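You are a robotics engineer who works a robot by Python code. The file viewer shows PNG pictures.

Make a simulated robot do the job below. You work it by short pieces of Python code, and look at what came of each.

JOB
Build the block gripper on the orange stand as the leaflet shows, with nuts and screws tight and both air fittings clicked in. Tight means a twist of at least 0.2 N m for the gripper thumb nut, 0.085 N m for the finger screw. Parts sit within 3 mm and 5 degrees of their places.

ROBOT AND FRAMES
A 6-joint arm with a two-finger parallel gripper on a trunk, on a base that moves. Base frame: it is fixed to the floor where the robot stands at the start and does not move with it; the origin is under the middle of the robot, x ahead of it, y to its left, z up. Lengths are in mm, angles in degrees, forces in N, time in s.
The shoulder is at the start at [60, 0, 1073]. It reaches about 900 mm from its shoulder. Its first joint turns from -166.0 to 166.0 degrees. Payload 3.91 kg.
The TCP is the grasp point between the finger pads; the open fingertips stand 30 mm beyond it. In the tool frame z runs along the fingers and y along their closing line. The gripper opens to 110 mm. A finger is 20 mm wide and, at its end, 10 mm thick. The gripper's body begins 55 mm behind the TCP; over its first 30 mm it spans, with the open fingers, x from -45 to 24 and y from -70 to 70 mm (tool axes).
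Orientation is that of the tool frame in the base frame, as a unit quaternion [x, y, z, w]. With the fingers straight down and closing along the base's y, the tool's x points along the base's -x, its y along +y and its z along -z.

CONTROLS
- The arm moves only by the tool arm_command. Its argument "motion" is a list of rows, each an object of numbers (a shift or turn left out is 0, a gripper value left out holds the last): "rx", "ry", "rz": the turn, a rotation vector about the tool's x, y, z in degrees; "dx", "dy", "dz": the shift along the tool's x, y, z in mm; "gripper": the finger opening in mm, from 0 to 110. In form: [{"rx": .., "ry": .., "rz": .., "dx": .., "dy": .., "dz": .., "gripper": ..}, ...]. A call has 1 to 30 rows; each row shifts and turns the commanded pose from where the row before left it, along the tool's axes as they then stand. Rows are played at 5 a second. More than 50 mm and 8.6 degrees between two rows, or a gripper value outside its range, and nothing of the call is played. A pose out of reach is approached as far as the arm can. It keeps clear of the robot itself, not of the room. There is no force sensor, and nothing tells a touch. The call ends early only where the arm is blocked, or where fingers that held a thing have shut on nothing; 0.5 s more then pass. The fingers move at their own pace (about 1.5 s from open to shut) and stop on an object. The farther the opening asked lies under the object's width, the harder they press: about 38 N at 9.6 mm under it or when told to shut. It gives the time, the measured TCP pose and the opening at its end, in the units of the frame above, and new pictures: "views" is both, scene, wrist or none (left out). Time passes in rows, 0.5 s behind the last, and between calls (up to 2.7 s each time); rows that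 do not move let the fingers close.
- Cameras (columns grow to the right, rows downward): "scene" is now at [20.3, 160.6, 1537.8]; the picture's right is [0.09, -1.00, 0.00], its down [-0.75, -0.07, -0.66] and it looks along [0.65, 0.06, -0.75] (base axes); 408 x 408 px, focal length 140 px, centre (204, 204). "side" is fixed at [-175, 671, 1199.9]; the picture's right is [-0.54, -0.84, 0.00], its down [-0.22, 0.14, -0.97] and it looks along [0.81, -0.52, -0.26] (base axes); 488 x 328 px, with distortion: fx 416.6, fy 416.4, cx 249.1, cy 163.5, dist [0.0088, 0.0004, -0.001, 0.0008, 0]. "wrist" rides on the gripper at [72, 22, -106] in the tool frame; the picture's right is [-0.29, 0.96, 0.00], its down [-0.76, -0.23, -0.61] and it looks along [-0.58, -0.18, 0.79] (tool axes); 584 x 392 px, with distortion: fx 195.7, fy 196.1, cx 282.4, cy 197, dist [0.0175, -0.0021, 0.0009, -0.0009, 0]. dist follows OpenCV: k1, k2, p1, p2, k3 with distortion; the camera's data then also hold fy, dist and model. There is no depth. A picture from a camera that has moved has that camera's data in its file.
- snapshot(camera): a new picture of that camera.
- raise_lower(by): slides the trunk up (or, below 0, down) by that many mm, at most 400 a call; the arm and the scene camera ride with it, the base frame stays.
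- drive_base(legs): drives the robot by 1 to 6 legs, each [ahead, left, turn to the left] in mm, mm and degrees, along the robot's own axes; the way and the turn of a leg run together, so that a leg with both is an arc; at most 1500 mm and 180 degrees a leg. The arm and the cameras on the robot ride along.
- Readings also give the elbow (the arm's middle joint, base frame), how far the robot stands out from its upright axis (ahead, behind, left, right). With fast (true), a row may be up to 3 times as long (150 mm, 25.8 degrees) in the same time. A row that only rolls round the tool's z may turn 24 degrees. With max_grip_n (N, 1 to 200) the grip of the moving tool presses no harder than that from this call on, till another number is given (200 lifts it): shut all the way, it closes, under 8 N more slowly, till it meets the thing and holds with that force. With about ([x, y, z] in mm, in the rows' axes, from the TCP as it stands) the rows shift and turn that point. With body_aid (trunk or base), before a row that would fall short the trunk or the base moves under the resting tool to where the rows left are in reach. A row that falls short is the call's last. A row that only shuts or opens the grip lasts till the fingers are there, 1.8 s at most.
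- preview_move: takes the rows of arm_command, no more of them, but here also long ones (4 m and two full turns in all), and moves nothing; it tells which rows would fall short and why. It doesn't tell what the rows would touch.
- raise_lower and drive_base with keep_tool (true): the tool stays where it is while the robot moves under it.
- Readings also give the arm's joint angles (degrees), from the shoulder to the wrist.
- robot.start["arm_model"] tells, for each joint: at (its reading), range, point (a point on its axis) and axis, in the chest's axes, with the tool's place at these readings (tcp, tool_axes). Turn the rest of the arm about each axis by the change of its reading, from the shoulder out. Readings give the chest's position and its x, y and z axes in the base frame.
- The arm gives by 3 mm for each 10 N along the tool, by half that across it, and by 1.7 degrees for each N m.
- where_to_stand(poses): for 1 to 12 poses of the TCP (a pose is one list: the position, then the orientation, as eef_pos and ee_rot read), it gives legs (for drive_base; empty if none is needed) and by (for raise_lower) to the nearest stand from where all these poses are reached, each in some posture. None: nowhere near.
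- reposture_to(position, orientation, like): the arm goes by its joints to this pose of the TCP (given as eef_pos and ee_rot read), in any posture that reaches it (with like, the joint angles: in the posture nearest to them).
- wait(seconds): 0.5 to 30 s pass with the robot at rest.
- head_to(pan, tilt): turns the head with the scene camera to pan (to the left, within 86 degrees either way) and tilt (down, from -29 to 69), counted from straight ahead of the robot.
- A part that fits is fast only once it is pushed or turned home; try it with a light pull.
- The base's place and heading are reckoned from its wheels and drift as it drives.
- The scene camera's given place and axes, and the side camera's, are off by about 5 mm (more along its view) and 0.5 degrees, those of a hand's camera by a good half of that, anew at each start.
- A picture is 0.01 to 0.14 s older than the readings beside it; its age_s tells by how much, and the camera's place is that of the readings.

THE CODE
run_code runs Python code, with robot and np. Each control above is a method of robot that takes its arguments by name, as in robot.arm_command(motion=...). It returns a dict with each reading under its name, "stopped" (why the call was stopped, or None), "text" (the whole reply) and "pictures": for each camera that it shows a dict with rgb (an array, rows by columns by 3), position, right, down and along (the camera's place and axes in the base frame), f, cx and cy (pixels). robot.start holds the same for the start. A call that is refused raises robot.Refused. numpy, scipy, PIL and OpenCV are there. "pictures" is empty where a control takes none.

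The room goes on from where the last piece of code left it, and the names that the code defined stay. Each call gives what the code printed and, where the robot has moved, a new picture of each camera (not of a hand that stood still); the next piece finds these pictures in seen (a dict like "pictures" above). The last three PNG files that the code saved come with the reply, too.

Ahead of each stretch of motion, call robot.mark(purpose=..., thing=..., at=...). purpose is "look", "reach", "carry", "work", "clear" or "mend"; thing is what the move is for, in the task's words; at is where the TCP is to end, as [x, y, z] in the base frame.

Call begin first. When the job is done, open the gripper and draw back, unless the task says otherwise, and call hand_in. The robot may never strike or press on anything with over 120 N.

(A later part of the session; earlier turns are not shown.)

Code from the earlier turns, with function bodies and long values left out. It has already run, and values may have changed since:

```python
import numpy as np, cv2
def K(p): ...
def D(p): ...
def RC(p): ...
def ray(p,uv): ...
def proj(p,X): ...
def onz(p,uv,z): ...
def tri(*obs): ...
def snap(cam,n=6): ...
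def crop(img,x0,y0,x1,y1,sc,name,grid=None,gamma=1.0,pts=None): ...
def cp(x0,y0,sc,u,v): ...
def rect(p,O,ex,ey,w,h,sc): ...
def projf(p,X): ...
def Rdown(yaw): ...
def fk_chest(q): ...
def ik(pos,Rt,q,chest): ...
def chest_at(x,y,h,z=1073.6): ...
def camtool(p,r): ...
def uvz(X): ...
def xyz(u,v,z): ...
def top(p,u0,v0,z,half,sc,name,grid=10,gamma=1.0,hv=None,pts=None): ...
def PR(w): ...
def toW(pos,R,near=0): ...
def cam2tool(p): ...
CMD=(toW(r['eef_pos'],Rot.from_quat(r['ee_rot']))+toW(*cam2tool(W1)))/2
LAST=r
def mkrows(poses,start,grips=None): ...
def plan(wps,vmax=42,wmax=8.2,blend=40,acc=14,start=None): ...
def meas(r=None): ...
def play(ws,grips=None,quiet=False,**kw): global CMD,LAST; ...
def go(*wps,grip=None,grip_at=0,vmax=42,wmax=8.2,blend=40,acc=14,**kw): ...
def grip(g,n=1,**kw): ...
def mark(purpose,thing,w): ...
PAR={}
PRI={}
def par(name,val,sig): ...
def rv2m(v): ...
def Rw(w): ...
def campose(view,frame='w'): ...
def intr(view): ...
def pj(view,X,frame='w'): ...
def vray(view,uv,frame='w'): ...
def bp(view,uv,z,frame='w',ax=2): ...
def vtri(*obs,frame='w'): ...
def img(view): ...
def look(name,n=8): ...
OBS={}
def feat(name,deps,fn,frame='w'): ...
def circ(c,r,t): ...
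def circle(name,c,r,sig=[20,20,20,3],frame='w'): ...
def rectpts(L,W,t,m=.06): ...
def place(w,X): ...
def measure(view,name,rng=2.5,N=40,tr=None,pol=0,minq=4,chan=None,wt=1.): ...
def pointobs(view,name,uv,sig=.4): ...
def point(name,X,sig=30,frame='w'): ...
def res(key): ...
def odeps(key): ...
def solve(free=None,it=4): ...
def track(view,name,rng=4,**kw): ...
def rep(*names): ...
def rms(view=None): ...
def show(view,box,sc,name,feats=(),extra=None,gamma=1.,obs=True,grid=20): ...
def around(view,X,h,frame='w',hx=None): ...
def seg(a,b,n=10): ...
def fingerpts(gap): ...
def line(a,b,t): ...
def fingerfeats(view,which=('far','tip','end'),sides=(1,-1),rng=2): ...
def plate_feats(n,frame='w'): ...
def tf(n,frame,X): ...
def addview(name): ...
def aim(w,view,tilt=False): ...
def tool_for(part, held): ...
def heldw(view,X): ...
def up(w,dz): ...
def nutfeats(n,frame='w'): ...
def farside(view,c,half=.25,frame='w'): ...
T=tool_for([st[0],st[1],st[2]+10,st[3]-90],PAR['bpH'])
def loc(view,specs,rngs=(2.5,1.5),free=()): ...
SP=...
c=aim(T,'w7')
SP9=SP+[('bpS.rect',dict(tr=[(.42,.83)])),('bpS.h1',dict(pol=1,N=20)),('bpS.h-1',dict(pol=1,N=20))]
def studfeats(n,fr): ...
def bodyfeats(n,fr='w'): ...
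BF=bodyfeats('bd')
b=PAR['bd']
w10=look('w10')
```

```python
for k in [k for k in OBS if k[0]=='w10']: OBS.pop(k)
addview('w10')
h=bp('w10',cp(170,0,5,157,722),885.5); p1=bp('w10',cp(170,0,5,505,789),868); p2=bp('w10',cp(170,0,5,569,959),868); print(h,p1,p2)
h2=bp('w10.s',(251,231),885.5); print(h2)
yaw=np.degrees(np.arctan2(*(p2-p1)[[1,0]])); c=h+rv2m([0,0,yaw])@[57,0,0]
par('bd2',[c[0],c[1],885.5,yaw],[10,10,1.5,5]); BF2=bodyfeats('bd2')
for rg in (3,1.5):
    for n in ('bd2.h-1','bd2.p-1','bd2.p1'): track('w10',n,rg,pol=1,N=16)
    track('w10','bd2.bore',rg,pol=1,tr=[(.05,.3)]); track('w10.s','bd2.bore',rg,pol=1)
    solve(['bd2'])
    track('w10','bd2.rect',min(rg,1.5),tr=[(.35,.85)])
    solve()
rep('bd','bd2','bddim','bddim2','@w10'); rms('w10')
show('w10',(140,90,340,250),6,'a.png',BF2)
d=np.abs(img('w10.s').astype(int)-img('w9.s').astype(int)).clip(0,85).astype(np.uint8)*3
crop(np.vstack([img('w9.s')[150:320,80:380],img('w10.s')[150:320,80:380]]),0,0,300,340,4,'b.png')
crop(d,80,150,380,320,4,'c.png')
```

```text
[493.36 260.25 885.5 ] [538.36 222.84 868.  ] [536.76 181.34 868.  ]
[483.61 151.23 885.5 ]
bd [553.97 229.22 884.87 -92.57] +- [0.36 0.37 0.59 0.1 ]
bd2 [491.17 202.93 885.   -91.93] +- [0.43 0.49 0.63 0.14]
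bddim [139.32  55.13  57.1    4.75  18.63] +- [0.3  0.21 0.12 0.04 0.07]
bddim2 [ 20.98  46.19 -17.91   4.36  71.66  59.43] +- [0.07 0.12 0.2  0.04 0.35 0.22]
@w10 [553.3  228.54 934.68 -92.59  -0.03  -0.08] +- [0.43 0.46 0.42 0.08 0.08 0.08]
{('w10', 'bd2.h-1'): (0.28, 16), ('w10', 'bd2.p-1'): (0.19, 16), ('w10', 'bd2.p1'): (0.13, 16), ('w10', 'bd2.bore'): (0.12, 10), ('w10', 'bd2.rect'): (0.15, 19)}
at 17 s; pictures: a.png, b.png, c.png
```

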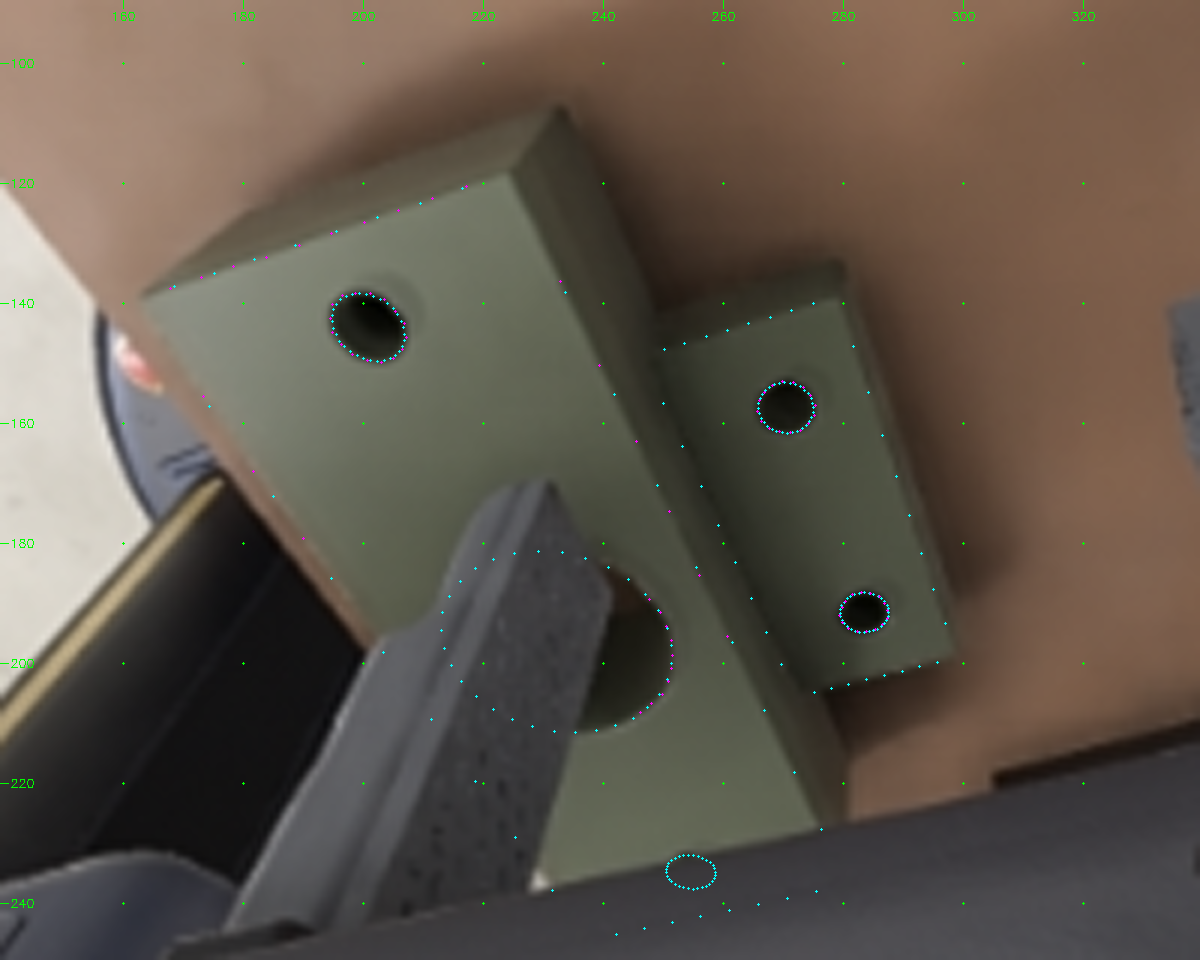

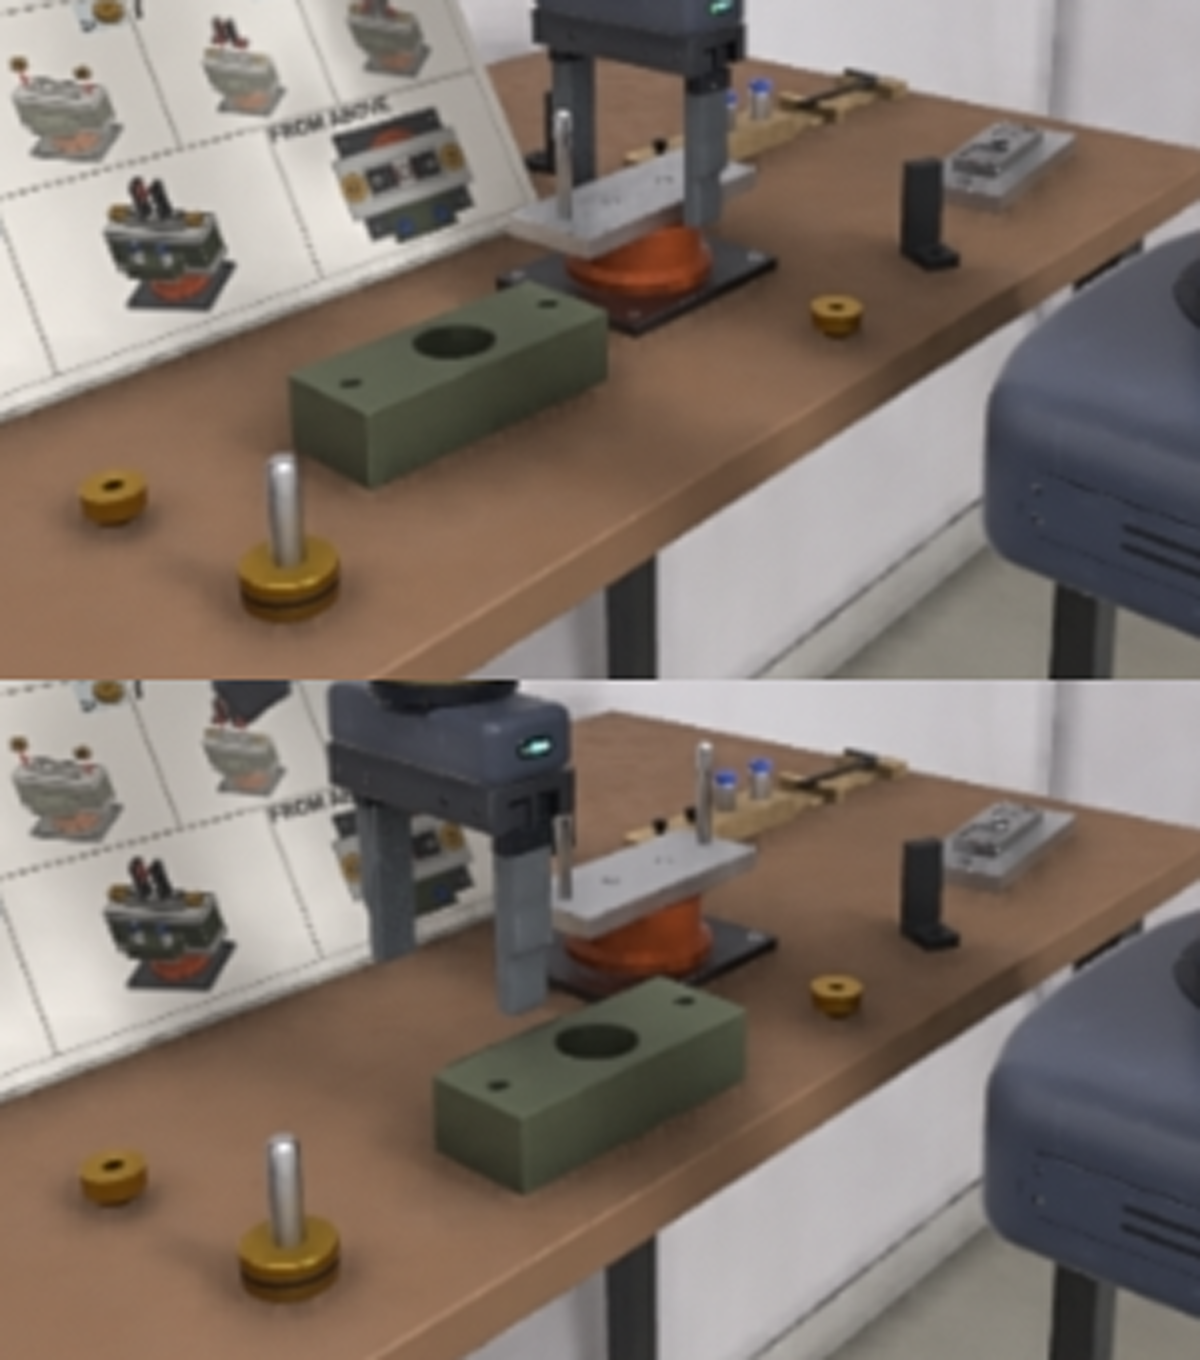

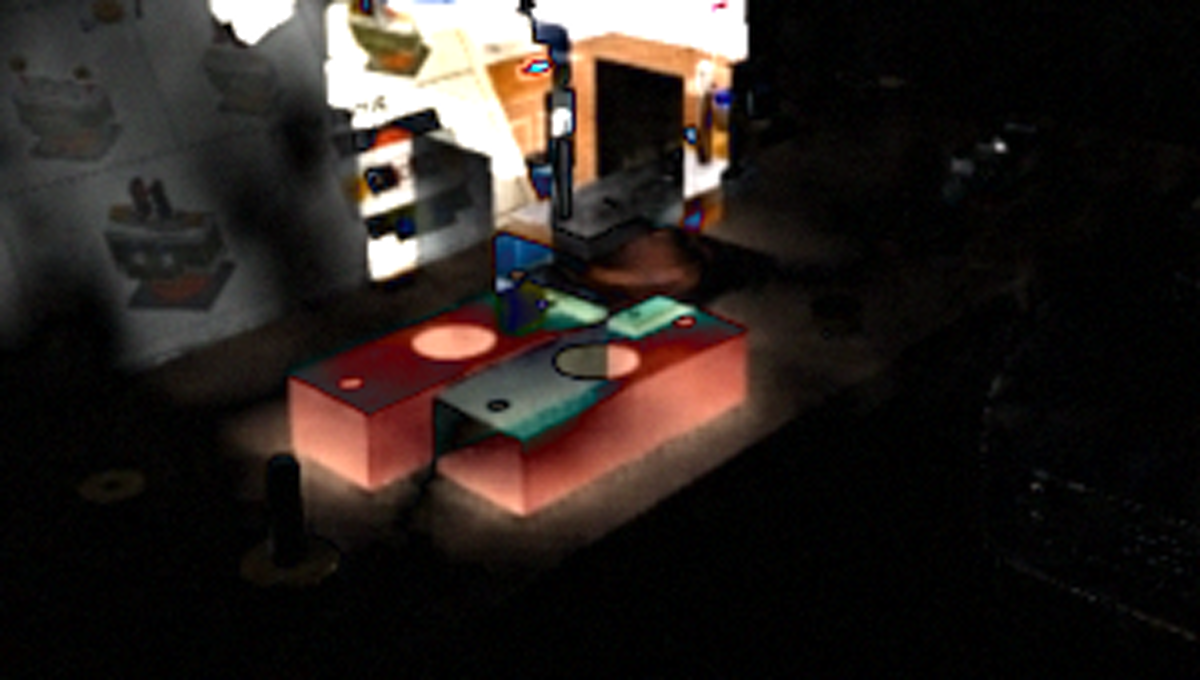

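```python
b=PAR['bd2']; mark('reach','green body',[b[0],b[1],900])
go([b[0]+3,b[1]+1,934,b[3]],[b[0],b[1],922,b[3]],blend=15)
w11=look('w11')
SPB=lambda n:[(n+'.bore',dict(pol=1)),(n+'.h-1',dict(pol=1,N=16)),(n+'.h1',dict(pol=1,N=16)),(n+'.p-1',dict(pol=1,N=16)),(n+'.rect',dict(tr=[(.45,.85)]))]
loc('w11',SPB('bd2')); solve(); rep('bd2','@w11','bddim')
show('w11',(170,20,400,240),4,'a.png',BF2)
```

```text
t 18.3 cmd [491.17 202.93 922.   -91.93   0.     0.  ] err [ 0.94 -0.25  0.5  -0.25 -0.02 -0.16] gap 77.5 q [-42.7, 29.0, 0.0, 111.6, -0.1, 39.3, 134.8] trunk [-513.0, 77.0]
w11 eef-cmd [ 0.94 -0.25  0.5  -0.25 -0.02 -0.16] cam-cmd [ 1.22 -0.78 -0.33 -0.19 -0.02 -0.15]
w11 true-cmd [ 0.52 -0.77 -0.6   0.07 -0.11 -0.03]
{('w11', 'bd2.bore'): (0.23, 40), ('w11', 'bd2.h-1'): (0.36, 16), ('w11', 'bd2.h1'): (0.26, 16), ('w11', 'bd2.p-1'): (0.38, 16), ('w11', 'bd2.rect'): (0.41, 15)}
bd2 [491.16 203.16 885.27 -92.14] +- [0.33 0.37 0.56 0.09]
@w11 [491.68 202.36 921.65 -91.99  -0.08  -0.07] +- [0.32 0.34 0.33 0.07 0.07 0.08]
bddim [139.39  55.08  57.     4.8   18.68] +- [0.27 0.17 0.11 0.03 0.05]
at 18 s; pictures: scene, wrist, side, a.png
```

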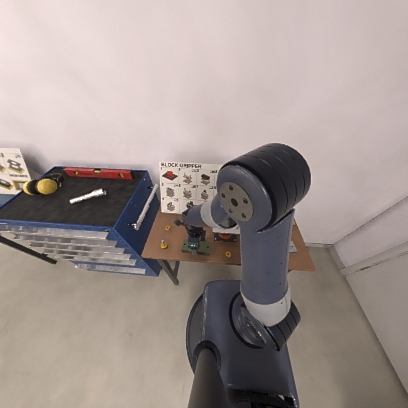

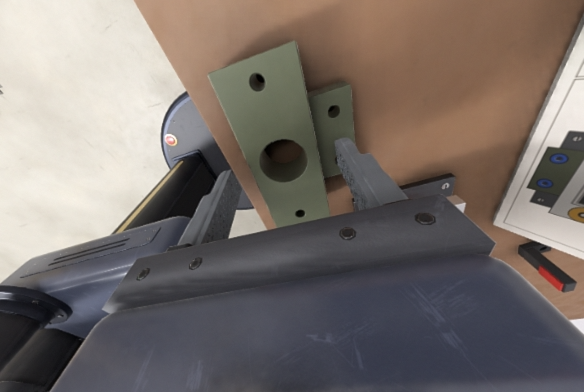

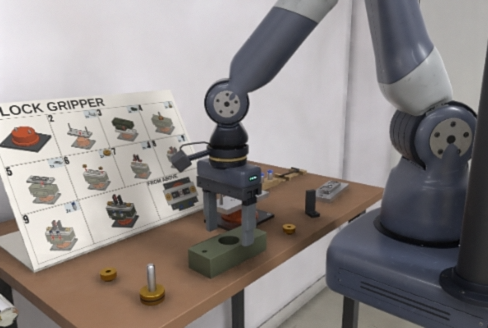

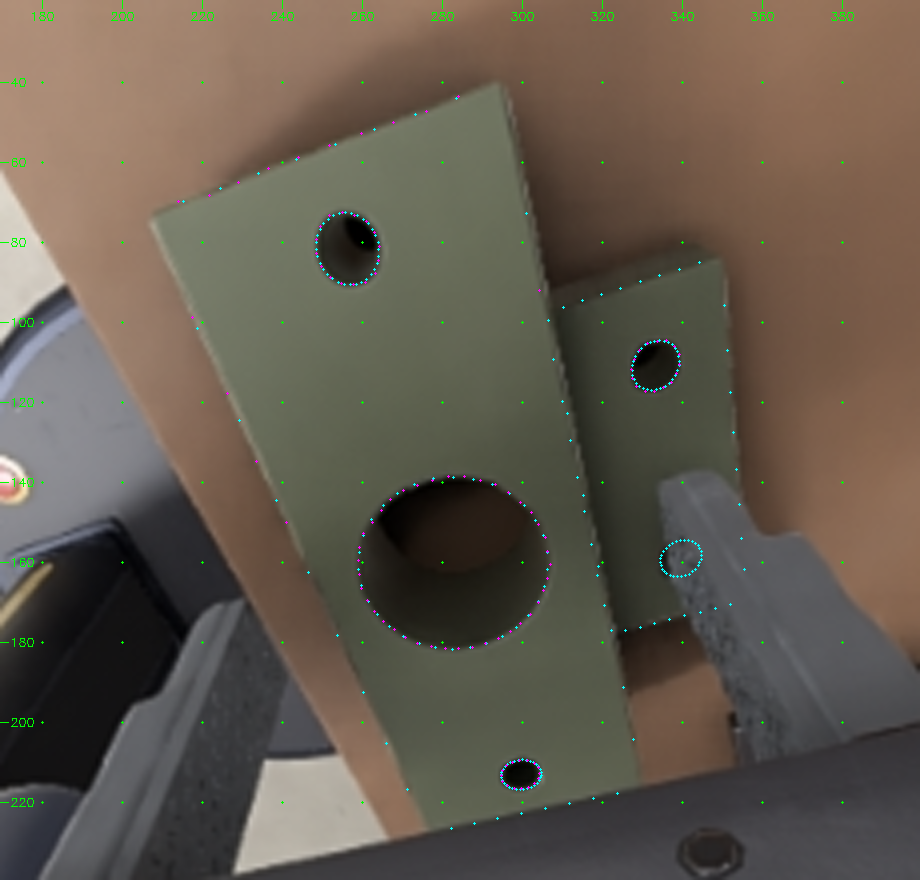

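```python
PAR['stud'][:]=[57,59.5,3.2]; PRI['stud'][0][0]=57; PRI['stud'][1][0]=.3
for rg in (3,1.5):
    track('w3','bp.s-1',rg,N=24); track('w9','bpS.s-1',rg,N=24); solve(['stud'])
rep('stud'); print(res(('w3','bp.s-1')).std(),res(('w9','bpS.s-1')).std())
b=PAR['bd2']; go(aim([b[0],b[1],b[2]+15.3,b[3]],'w11'),grip=66,acc=8)
grip(0,2)
w12=look('w12')
par('bdH',[0,0,-15.3,0,0,0],[3,3,3,1,1,.5]); BFH=bodyfeats('bdH','t')
loc('w12',SPB('bdH'),free=['bdH']); rep('bdH')
s=PAR['bpS']; T=tool_for([s[0],s[1],s[2]+36,s[3]+180],PAR['bdH']); print(T)
if abs(LAST['finger_gap']-55.6)<1.5:
    mark('carry','green body',T)
    c0=CMD.copy(); wp=[[c0[0],c0[1],935,c0[3]+4],[500,190,1030,-10],np.r_[T[:2],1032,T[3]],up(T,66)]
    try: go(*wp,wmax=15,vmax=36,acc=10)
    except robot.Refused as e: print(e); go(*wp,acc=10)
    w13=look('w13')
    show('w13',(100,0,460,250),4,'a.png',BFH+['nR.o','nR.i','rack','sc1','st.rect','bpS.s-1'])
    show('w13.s',(190,110,300,240),8,'b.png',['bpS.s-1','bpS.s1'])
```

```text
stud [57.38 58.89  3.17] +- [0.04 0.1  0.02]
0.5252967431996236 0.5073090952306646
t 19.2 cmd [490.66 203.73 900.92 -92.07   0.     0.  ] err [ 1.    0.46 -1.62 -0.1  -0.18 -0.14] gap 65.4 q [-42.9, 32.3, 0.0, 112.1, -0.2, 35.7, 135.2] trunk [-513.0, 77.0]
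t 20.2 cmd [490.66 203.73 900.92 -92.07   0.     0.  ] err [ 1.03  0.24 -1.82  0.06 -0.18 -0.14] gap 55.5 q [-42.9, 32.3, 0.0, 112.1, -0.3, 35.6, 135.1] trunk [-513.0, 77.0]
w12 eef-cmd [ 1.03  0.24 -1.82  0.06 -0.18 -0.14] cam-cmd [ 1.12 -1.06 -1.2   0.   -0.27 -0.08]
w12 true-cmd [ 0.75 -0.26 -1.07  0.02 -0.16 -0.08]
{('w12', 'bdH.bore'): (0.35, 40), ('w12', 'bdH.h-1'): (0.42, 16), ('w12', 'bdH.p-1'): (0.38, 16), ('w12', 'bdH.rect'): (0.47, 13)}
bdH [ -0.11  -0.13 -14.8   -0.04   0.7   -0.1 ] +- [0.03 0.06 0.12 0.08 0.24 0.16]
[594.44  57.96 951.06  90.57]
row 3 steps farther than a row can; nothing moved
t 25.9 cmd [ 594.44   57.96 1017.06   90.57    0.      0.  ] err [ 1.67  0.25  0.04 -0.29  0.32 -0.05] gap 55.5 q [-14.0, 19.8, 0.0, 101.9, -0.3, 58.3, -76.2] trunk [-513.0, 77.0]
w13 eef-cmd [ 1.67  0.25  0.04 -0.29  0.32 -0.05] cam-cmd [ 2.09 -0.18 -0.19 -0.15  0.24 -0.07]
at 26 s; pictures: scene, wrist, side, a.png, b.png
```

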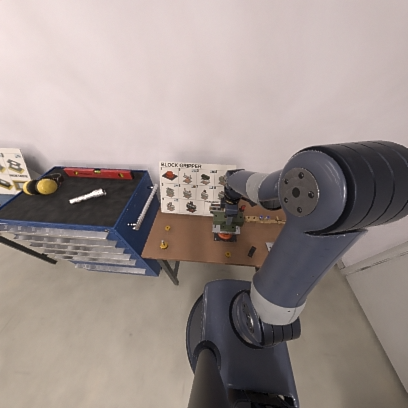

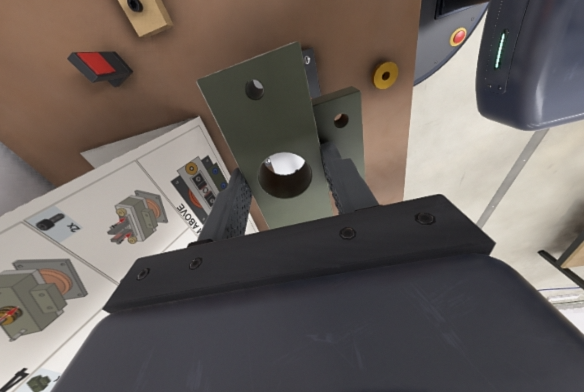

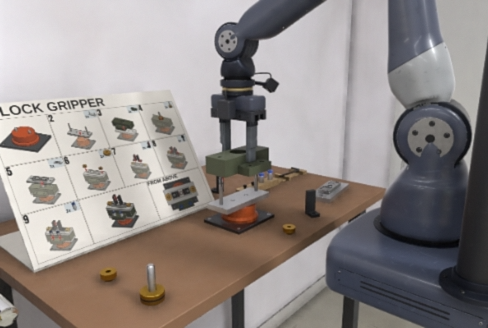

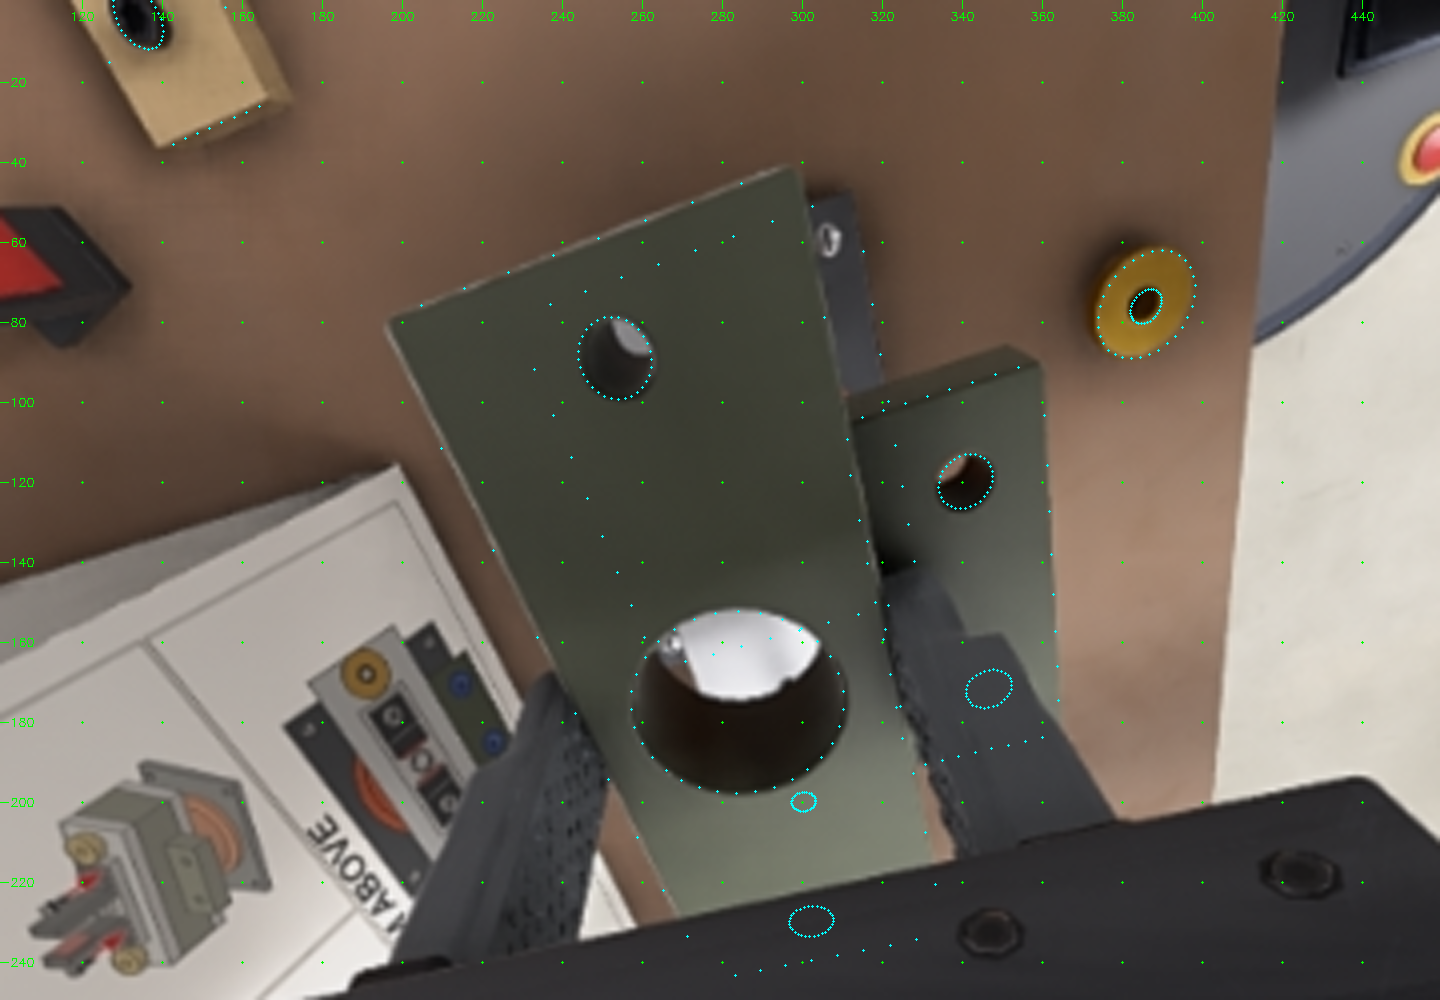

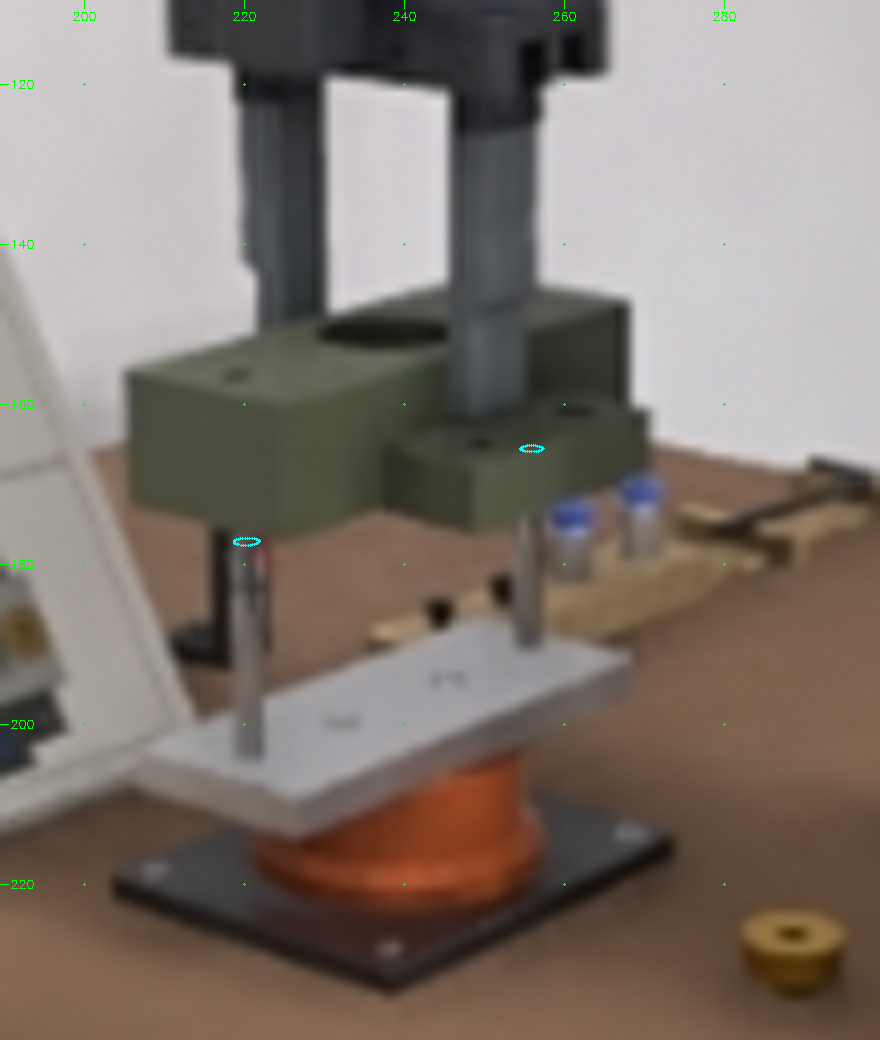

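```python
SP13=[('st.b-1-1',dict(pol=-1,N=16,wt=.6)),('st.rect',dict(tr=[(.66,.78)])),('nR.o',dict(tr=farside('w13',PAR['nR']))),('nR.i',dict(pol=1,N=16)),('rack',dict(tr=[(.22,.53)],pol=-1,N=60))]
for k in [k for k in OBS if k[0]=='w12']: OBS.pop(k)
loc('w13',SP13+SPB('bdH'),free=['bdH']); track('w13','st.b11',1.5,pol=-1,N=16,wt=.5); OBS.pop(('w13','bdH.h1'),None)
solve(); rep('mount','bdH','bpS','st','@w13','nR'); rms('w13')
for s in (1,-1): print(heldw('w13',place(PAR['bdH'],[s*57,0,-36])), place(PAR['bpS'],[-s*57,0,59]))
crop(np.ascontiguousarray(np.rot90(w13['rgb'][150:392,0:240],-1)),0,0,242,240,5,'a.png')
```

```text
w13 true-cmd [ 0.88  0.58  0.05 -0.2   0.15 -0.1 ]
{('w13', 'st.b-1-1'): (0.42, 14), ('w13', 'st.rect'): (0.28, 5), ('w13', 'nR.o'): (0.1, 20), ('w13', 'nR.i'): (0.09, 16), ('w13', 'rack'): (0.12, 18), ('w13', 'bdH.bore'): (0.53, 30), ('w13', 'bdH.h-1'): (0.55, 12), ('w13', 'bdH.p-1'): (0.62, 14), ('w13', 'bdH.rect'): (0.85, 16)}
mount [-1.93 -2.24  3.23  0.07  0.05 -0.11 -0.45 -0.87] +- [0.22 0.18 0.39 0.07 0.07 0.03 0.19 0.24]
bdH [  0.33   0.17 -14.77   0.2    0.12   0.06] +- [0.19 0.09 0.44 0.1  0.3  0.22]
bpS [594.67  57.8  900.14 -89.46] +- [0.21 0.28 0.51 0.1 ]
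st [594.64  58.14 887.52   0.48] +- [0.19 0.2  0.58 0.07]
@w13 [ 595.37   58.34 1017.21   90.38    0.16   -0.07] +- [0.29 0.33 0.27 0.05 0.07 0.07]
nR [472.75  46.05 863.49] +- [0.3  0.24 0.55]
{('w13', 'st.b-1-1'): (0.38, 14), ('w13', 'st.rect'): (0.27, 5), ('w13', 'nR.o'): (0.1, 20), ('w13', 'nR.i'): (0.09, 16), ('w13', 'rack'): (0.11, 18), ('w13', 'bdH.bore'): (0.51, 30), ('w13', 'bdH.h-1'): (0.55, 12), ('w13', 'bdH.p-1'): (0.55, 14), ('w13', 'bdH.rect'): (0.82, 16), ('w13', 'st.b11'): (0.38, 16)}
[[594.52 115.44 966.16]] [[594.13 114.8  959.14]]
[[595.69   1.45 966.72]] [[595.21   0.8  959.14]]
at 26 s; pictures: a.png
```

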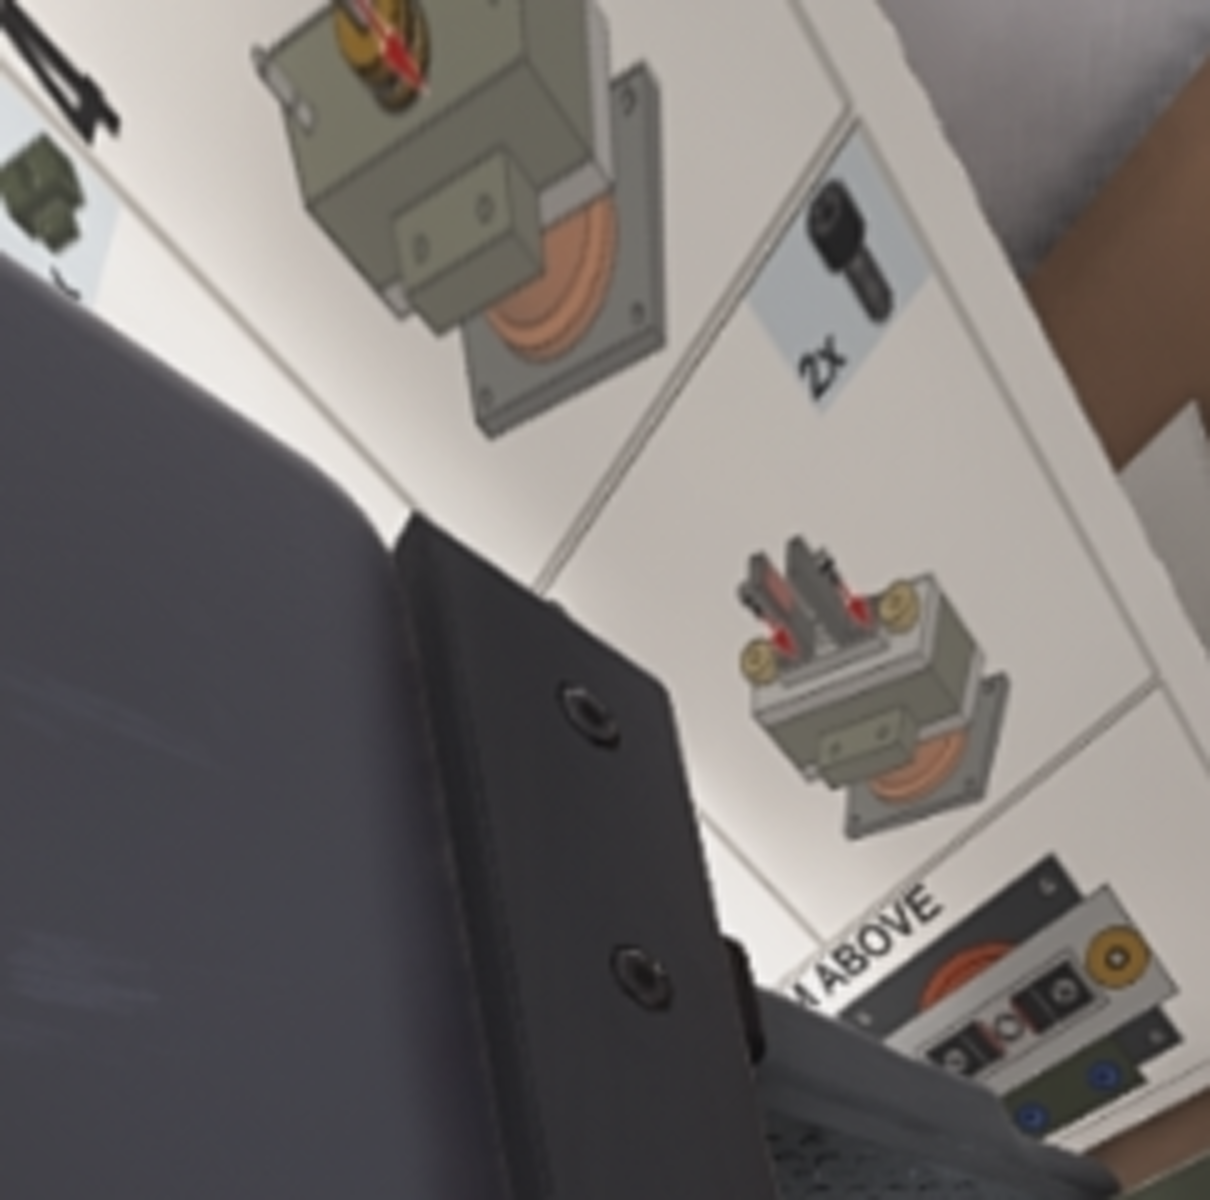

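```python
for k in [k for k in OBS if k[1].startswith('bdH')]: OBS[k]['w']*=.3
c=CMD.copy(); c[0]-=.45; c[1]-=.6; c[2]=950.8
go(up(c,61),up(c,52),vmax=5,acc=4,blend=3)
if meas()[2]-CMD[2]<2.5:
    go(up(c,-1),vmax=14,acc=5)
w14=look('w14')
loc('w14',SP13[:4])
show('w14',(150,0,460,250),4,'a.png',BFH+['nR.o','nR.i','st.rect','bpS.s1'])
show('w14.s',(190,130,300,240),8,'b.png')
```

```text
t 27.0 cmd [ 593.99   57.36 1002.8    90.57    0.      0.  ] err [ 0.96  0.18 -0.2  -0.29  0.25  0.04] gap 55.5 q [-13.8, 21.2, 0.0, 103.3, -0.2, 55.5, -76.5] trunk [-513.0, 77.0]
t 28.4 cmd [593.99  57.36 949.8   90.57   0.     0.  ] err [-0.8  -0.1   3.4  -0.29  0.09  0.07] gap 55.5 q [-13.7, 27.2, 0.0, 106.1, 0.0, 46.6, -76.7] trunk [-513.0, 77.0]
w14 eef-cmd [-0.8  -0.1   3.4  -0.29  0.09  0.07] cam-cmd [ 1.16 -0.81  2.91 -0.17 -0.09 -0.  ]
w14 true-cmd [ 0.04 -0.28  2.54 -0.18  0.01  0.  ]
{('w14', 'st.b-1-1'): (0.27, 16), ('w14', 'st.rect'): (0.53, 3), ('w14', 'nR.o'): (0.16, 20), ('w14', 'nR.i'): (0.14, 16)}
at 28 s; pictures: scene, wrist, side, a.png, b.png
```

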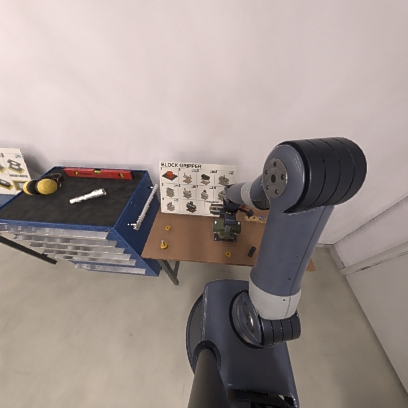

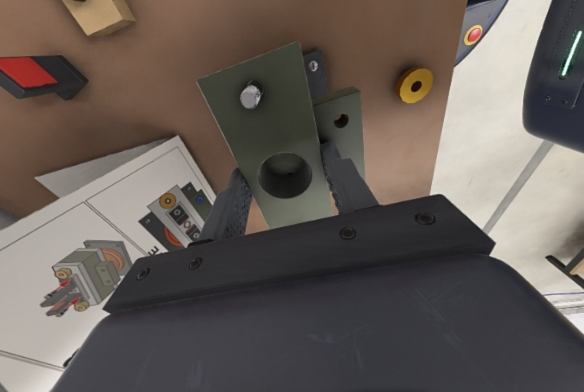

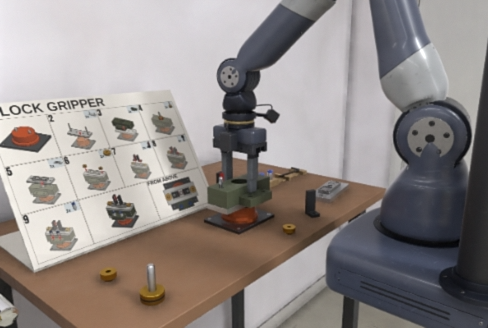

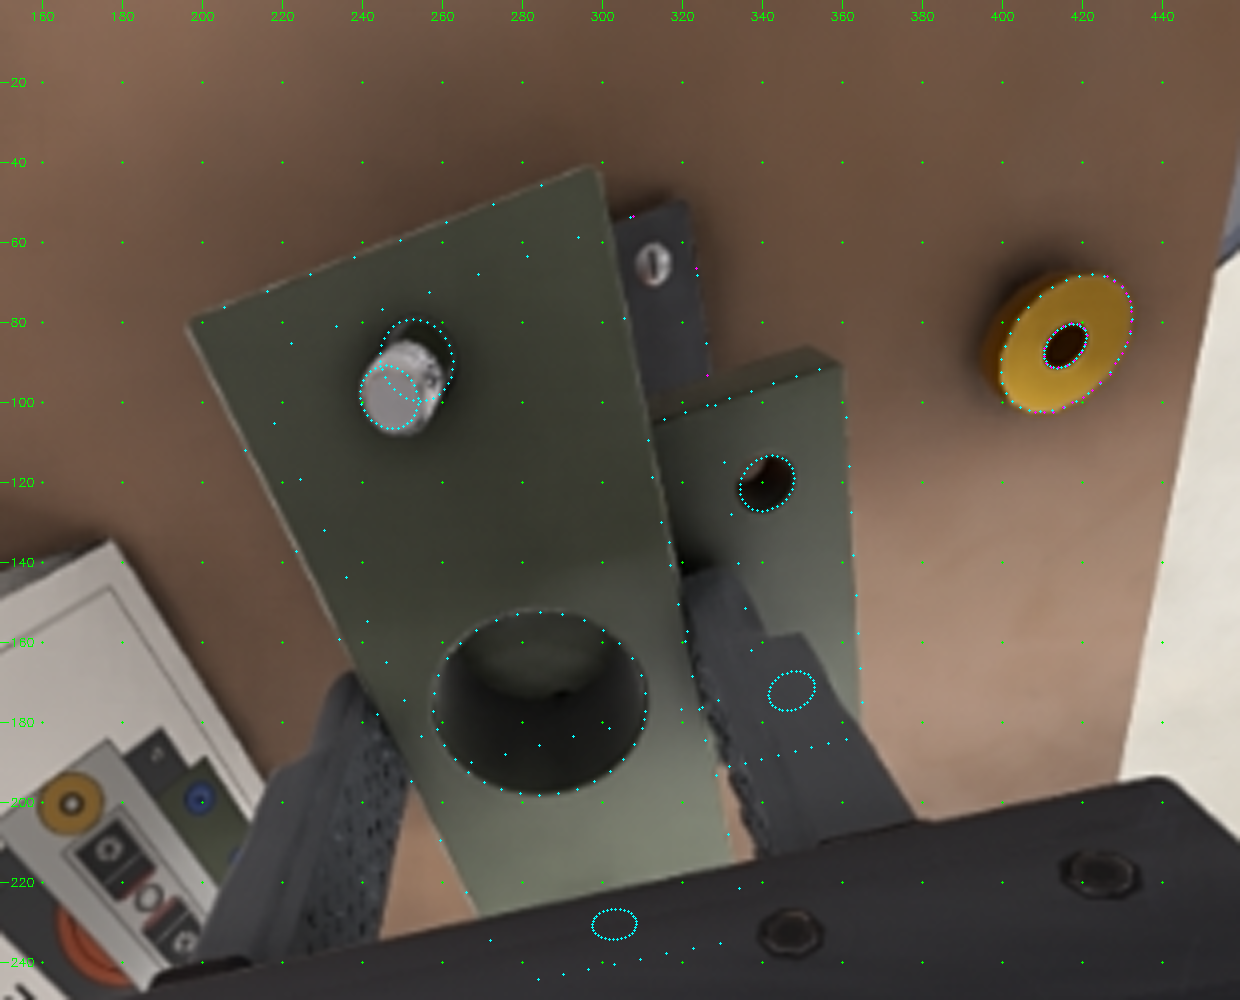

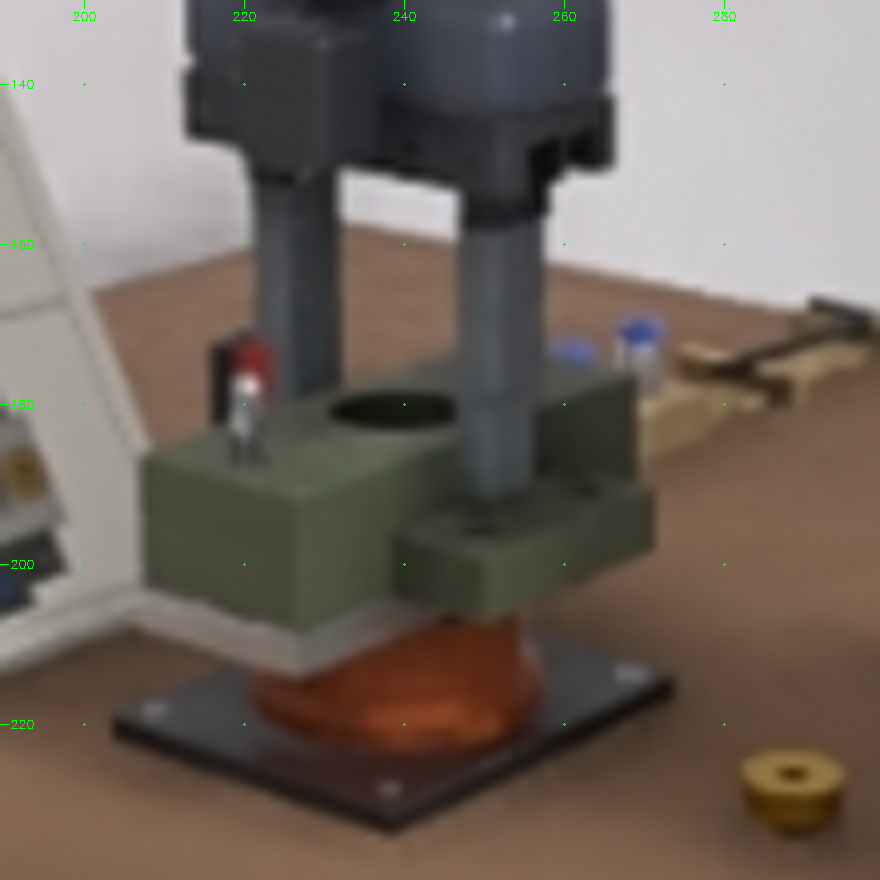

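```python
mark('clear','green body',up(CMD,22))
play([up(CMD,2.5),up(CMD,4),up(CMD,13),up(CMD,22)],[72,None,None,None])
w15=look('w15')
par('bdS',[594.6,57.8,937,90.5],[1,1,2,1]); BFS=bodyfeats('bdS')
loc('w15',SP13[:4]+SPB('bdS')+[('bpS.s1',dict(N=24))],free=['bdS']); OBS.pop(('w15','bdS.h1'),None); OBS.pop(('w15','bdS.h-1'),None); solve(); rep('bdS','bpS','stud','mount')
print(bp('w15.s',cp(80,150,4,289,564),864), bp('w15.s',cp(80,150,4,113,486),863.5), bp('w1',cp(150,0,3,1090,112),863.5))
pc=bp('w15.s',cp(80,150,4,289,564),864); print(bp('w15.s',cp(80,150,4,282,459),pc[1],ax=1))
show('w15',(150,0,460,250),4,'a.png',BFS+['bpS.s1','bpS.s-1'])
t=np.arange(24)/24
show('w15.s',(125,255,180,315),14,'b.png',extra=pj('w15.s',np.vstack([circ(pc,18,t),circ(up(pc,-14),18,t),circ(up(pc,40),6,t)])))
```

```text
t 29.8 cmd [593.99  57.36 971.8   90.57   0.     0.  ] err [-0.04 -0.34 -0.1   0.28  0.13 -0.19] gap 71.7 q [-13.7, 24.7, 0.0, 105.3, 0.0, 50.1, -77.1] trunk [-513.0, 77.0]
w15 eef-cmd [-0.04 -0.34 -0.1   0.28  0.13 -0.19] cam-cmd [ 0.03  0.24  0.41  0.29 -0.02 -0.02]
w15 true-cmd [-0.1  -0.59  0.17  0.3   0.01 -0.08]
{('w15', 'st.b-1-1'): (0.3, 14), ('w15', 'st.rect'): (0.64, 2), ('w15', 'nR.o'): (0.15, 20), ('w15', 'nR.i'): (0.16, 16), ('w15', 'bdS.bore'): (0.44, 38), ('w15', 'bdS.h-1'): (0.59, 10), ('w15', 'bdS.h1'): (0.47, 14), ('w15', 'bdS.p-1'): (0.42, 16), ('w15', 'bdS.rect'): (1.1, 15), ('w15', 'bpS.s1'): (0.68, 18)}
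bdS [594.09  57.13 937.63  90.47] +- [0.19 0.23 0.53 0.12]
bpS [594.67  57.93 900.28 -89.42] +- [0.18 0.19 0.45 0.09]
stud [57.29 58.77  3.27] +- [0.13 0.37 0.02]
mount [-1.92 -2.38  3.09  0.08  0.08 -0.11 -0.5  -0.75] +- [0.2  0.17 0.37 0.07 0.06 0.03 0.18 0.23]
[491.77 368.92 864.  ] [592.78 378.85 863.5 ] [592.36 377.14 863.5 ]
[491.62 368.92 906.79]
at 30 s; pictures: scene, wrist, side, a.png, b.png
```

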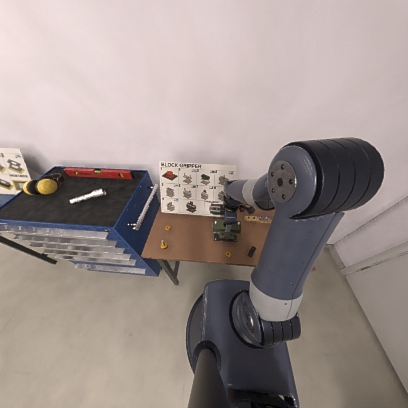

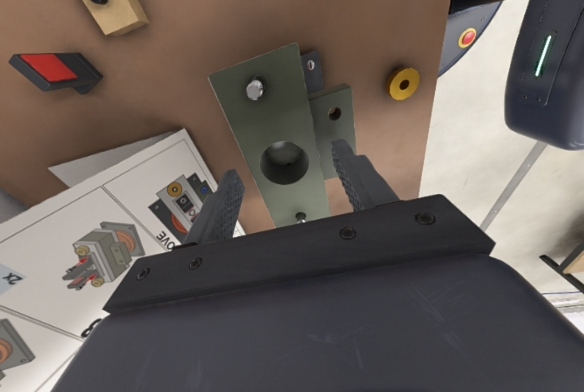

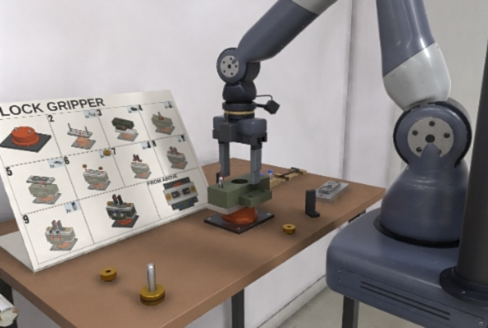

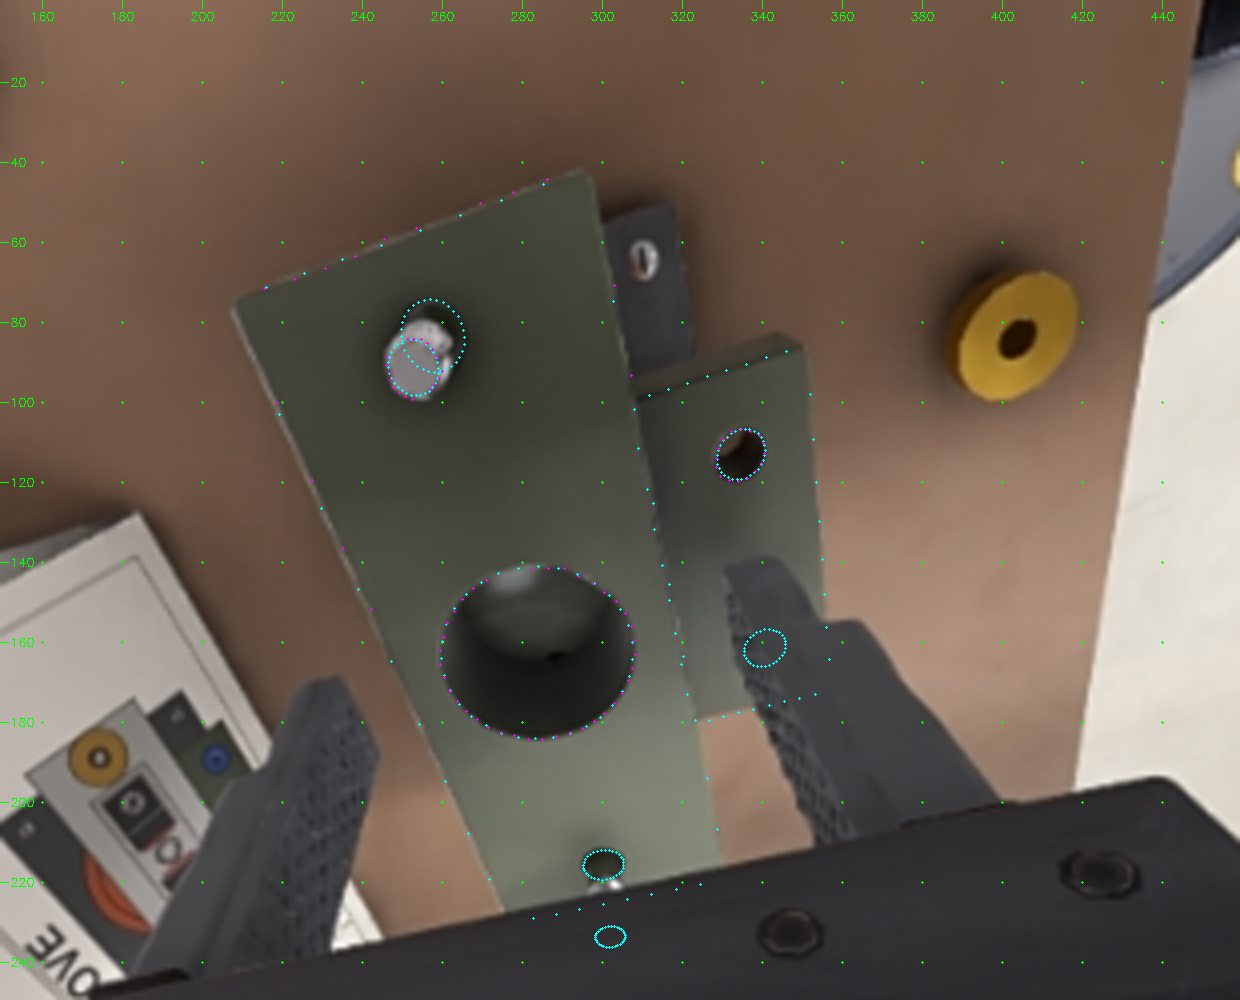

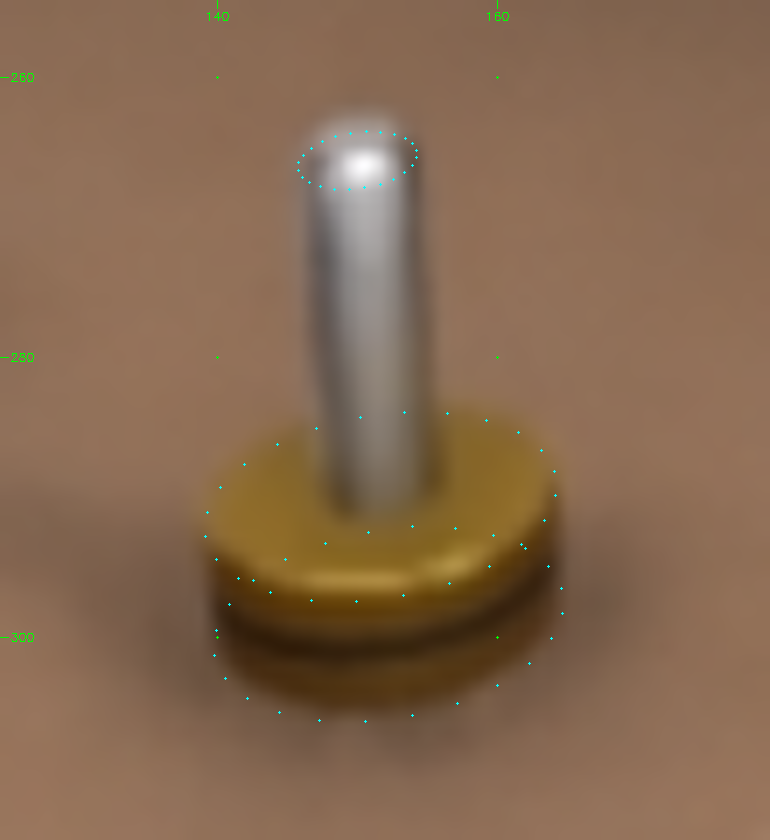

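```python
OBS.pop(('w15','bdS.rect'),None)
mark('reach','piston',[492,368,922])
go([590,110,990,90.5],[497,350,975,90.5],[492,368,944,90.5],grip=34,grip_at=5,blend=45)
w16=look('w16')
par('pidim',[18,6,42,14],[1,1,3,2]); par('pi',[492,368,864],[8,8,1.5])
def pifeats(n,fr='w'):
    feat(n+'.disc',[n,'pidim'],lambda t:tf(n,fr,circ([0,0,0],PAR['pidim'][0],t)),fr)
    feat(n+'.rod',[n,'pidim'],lambda t:tf(n,fr,circ([0,0,PAR['pidim'][2]],PAR['pidim'][1],t)),fr)
pifeats('pi')
par('nL',[592.4,377.5,863.5],[5,5,1]); nutfeats('nL')
show('w16',(120,90,380,240),6,'a.png',['pi.disc','pi.rod','nL.o','nL.i'])
```

```text
t 32.4 cmd [492.  368.  944.   90.5   0.    0. ] err [-0.14  0.29 -0.8   0.19  0.07 -0.09] gap 33.7 q [-57.7, 40.5, 0.0, 85.1, 0.1, 54.3, -33.2] trunk [-513.0, 77.0]
w16 eef-cmd [-0.14  0.29 -0.8   0.19  0.07 -0.09] cam-cmd [ 1.38 -0.76 -0.63  0.4  -0.04  0.06]
at 32 s; pictures: scene, wrist, side, a.png
```

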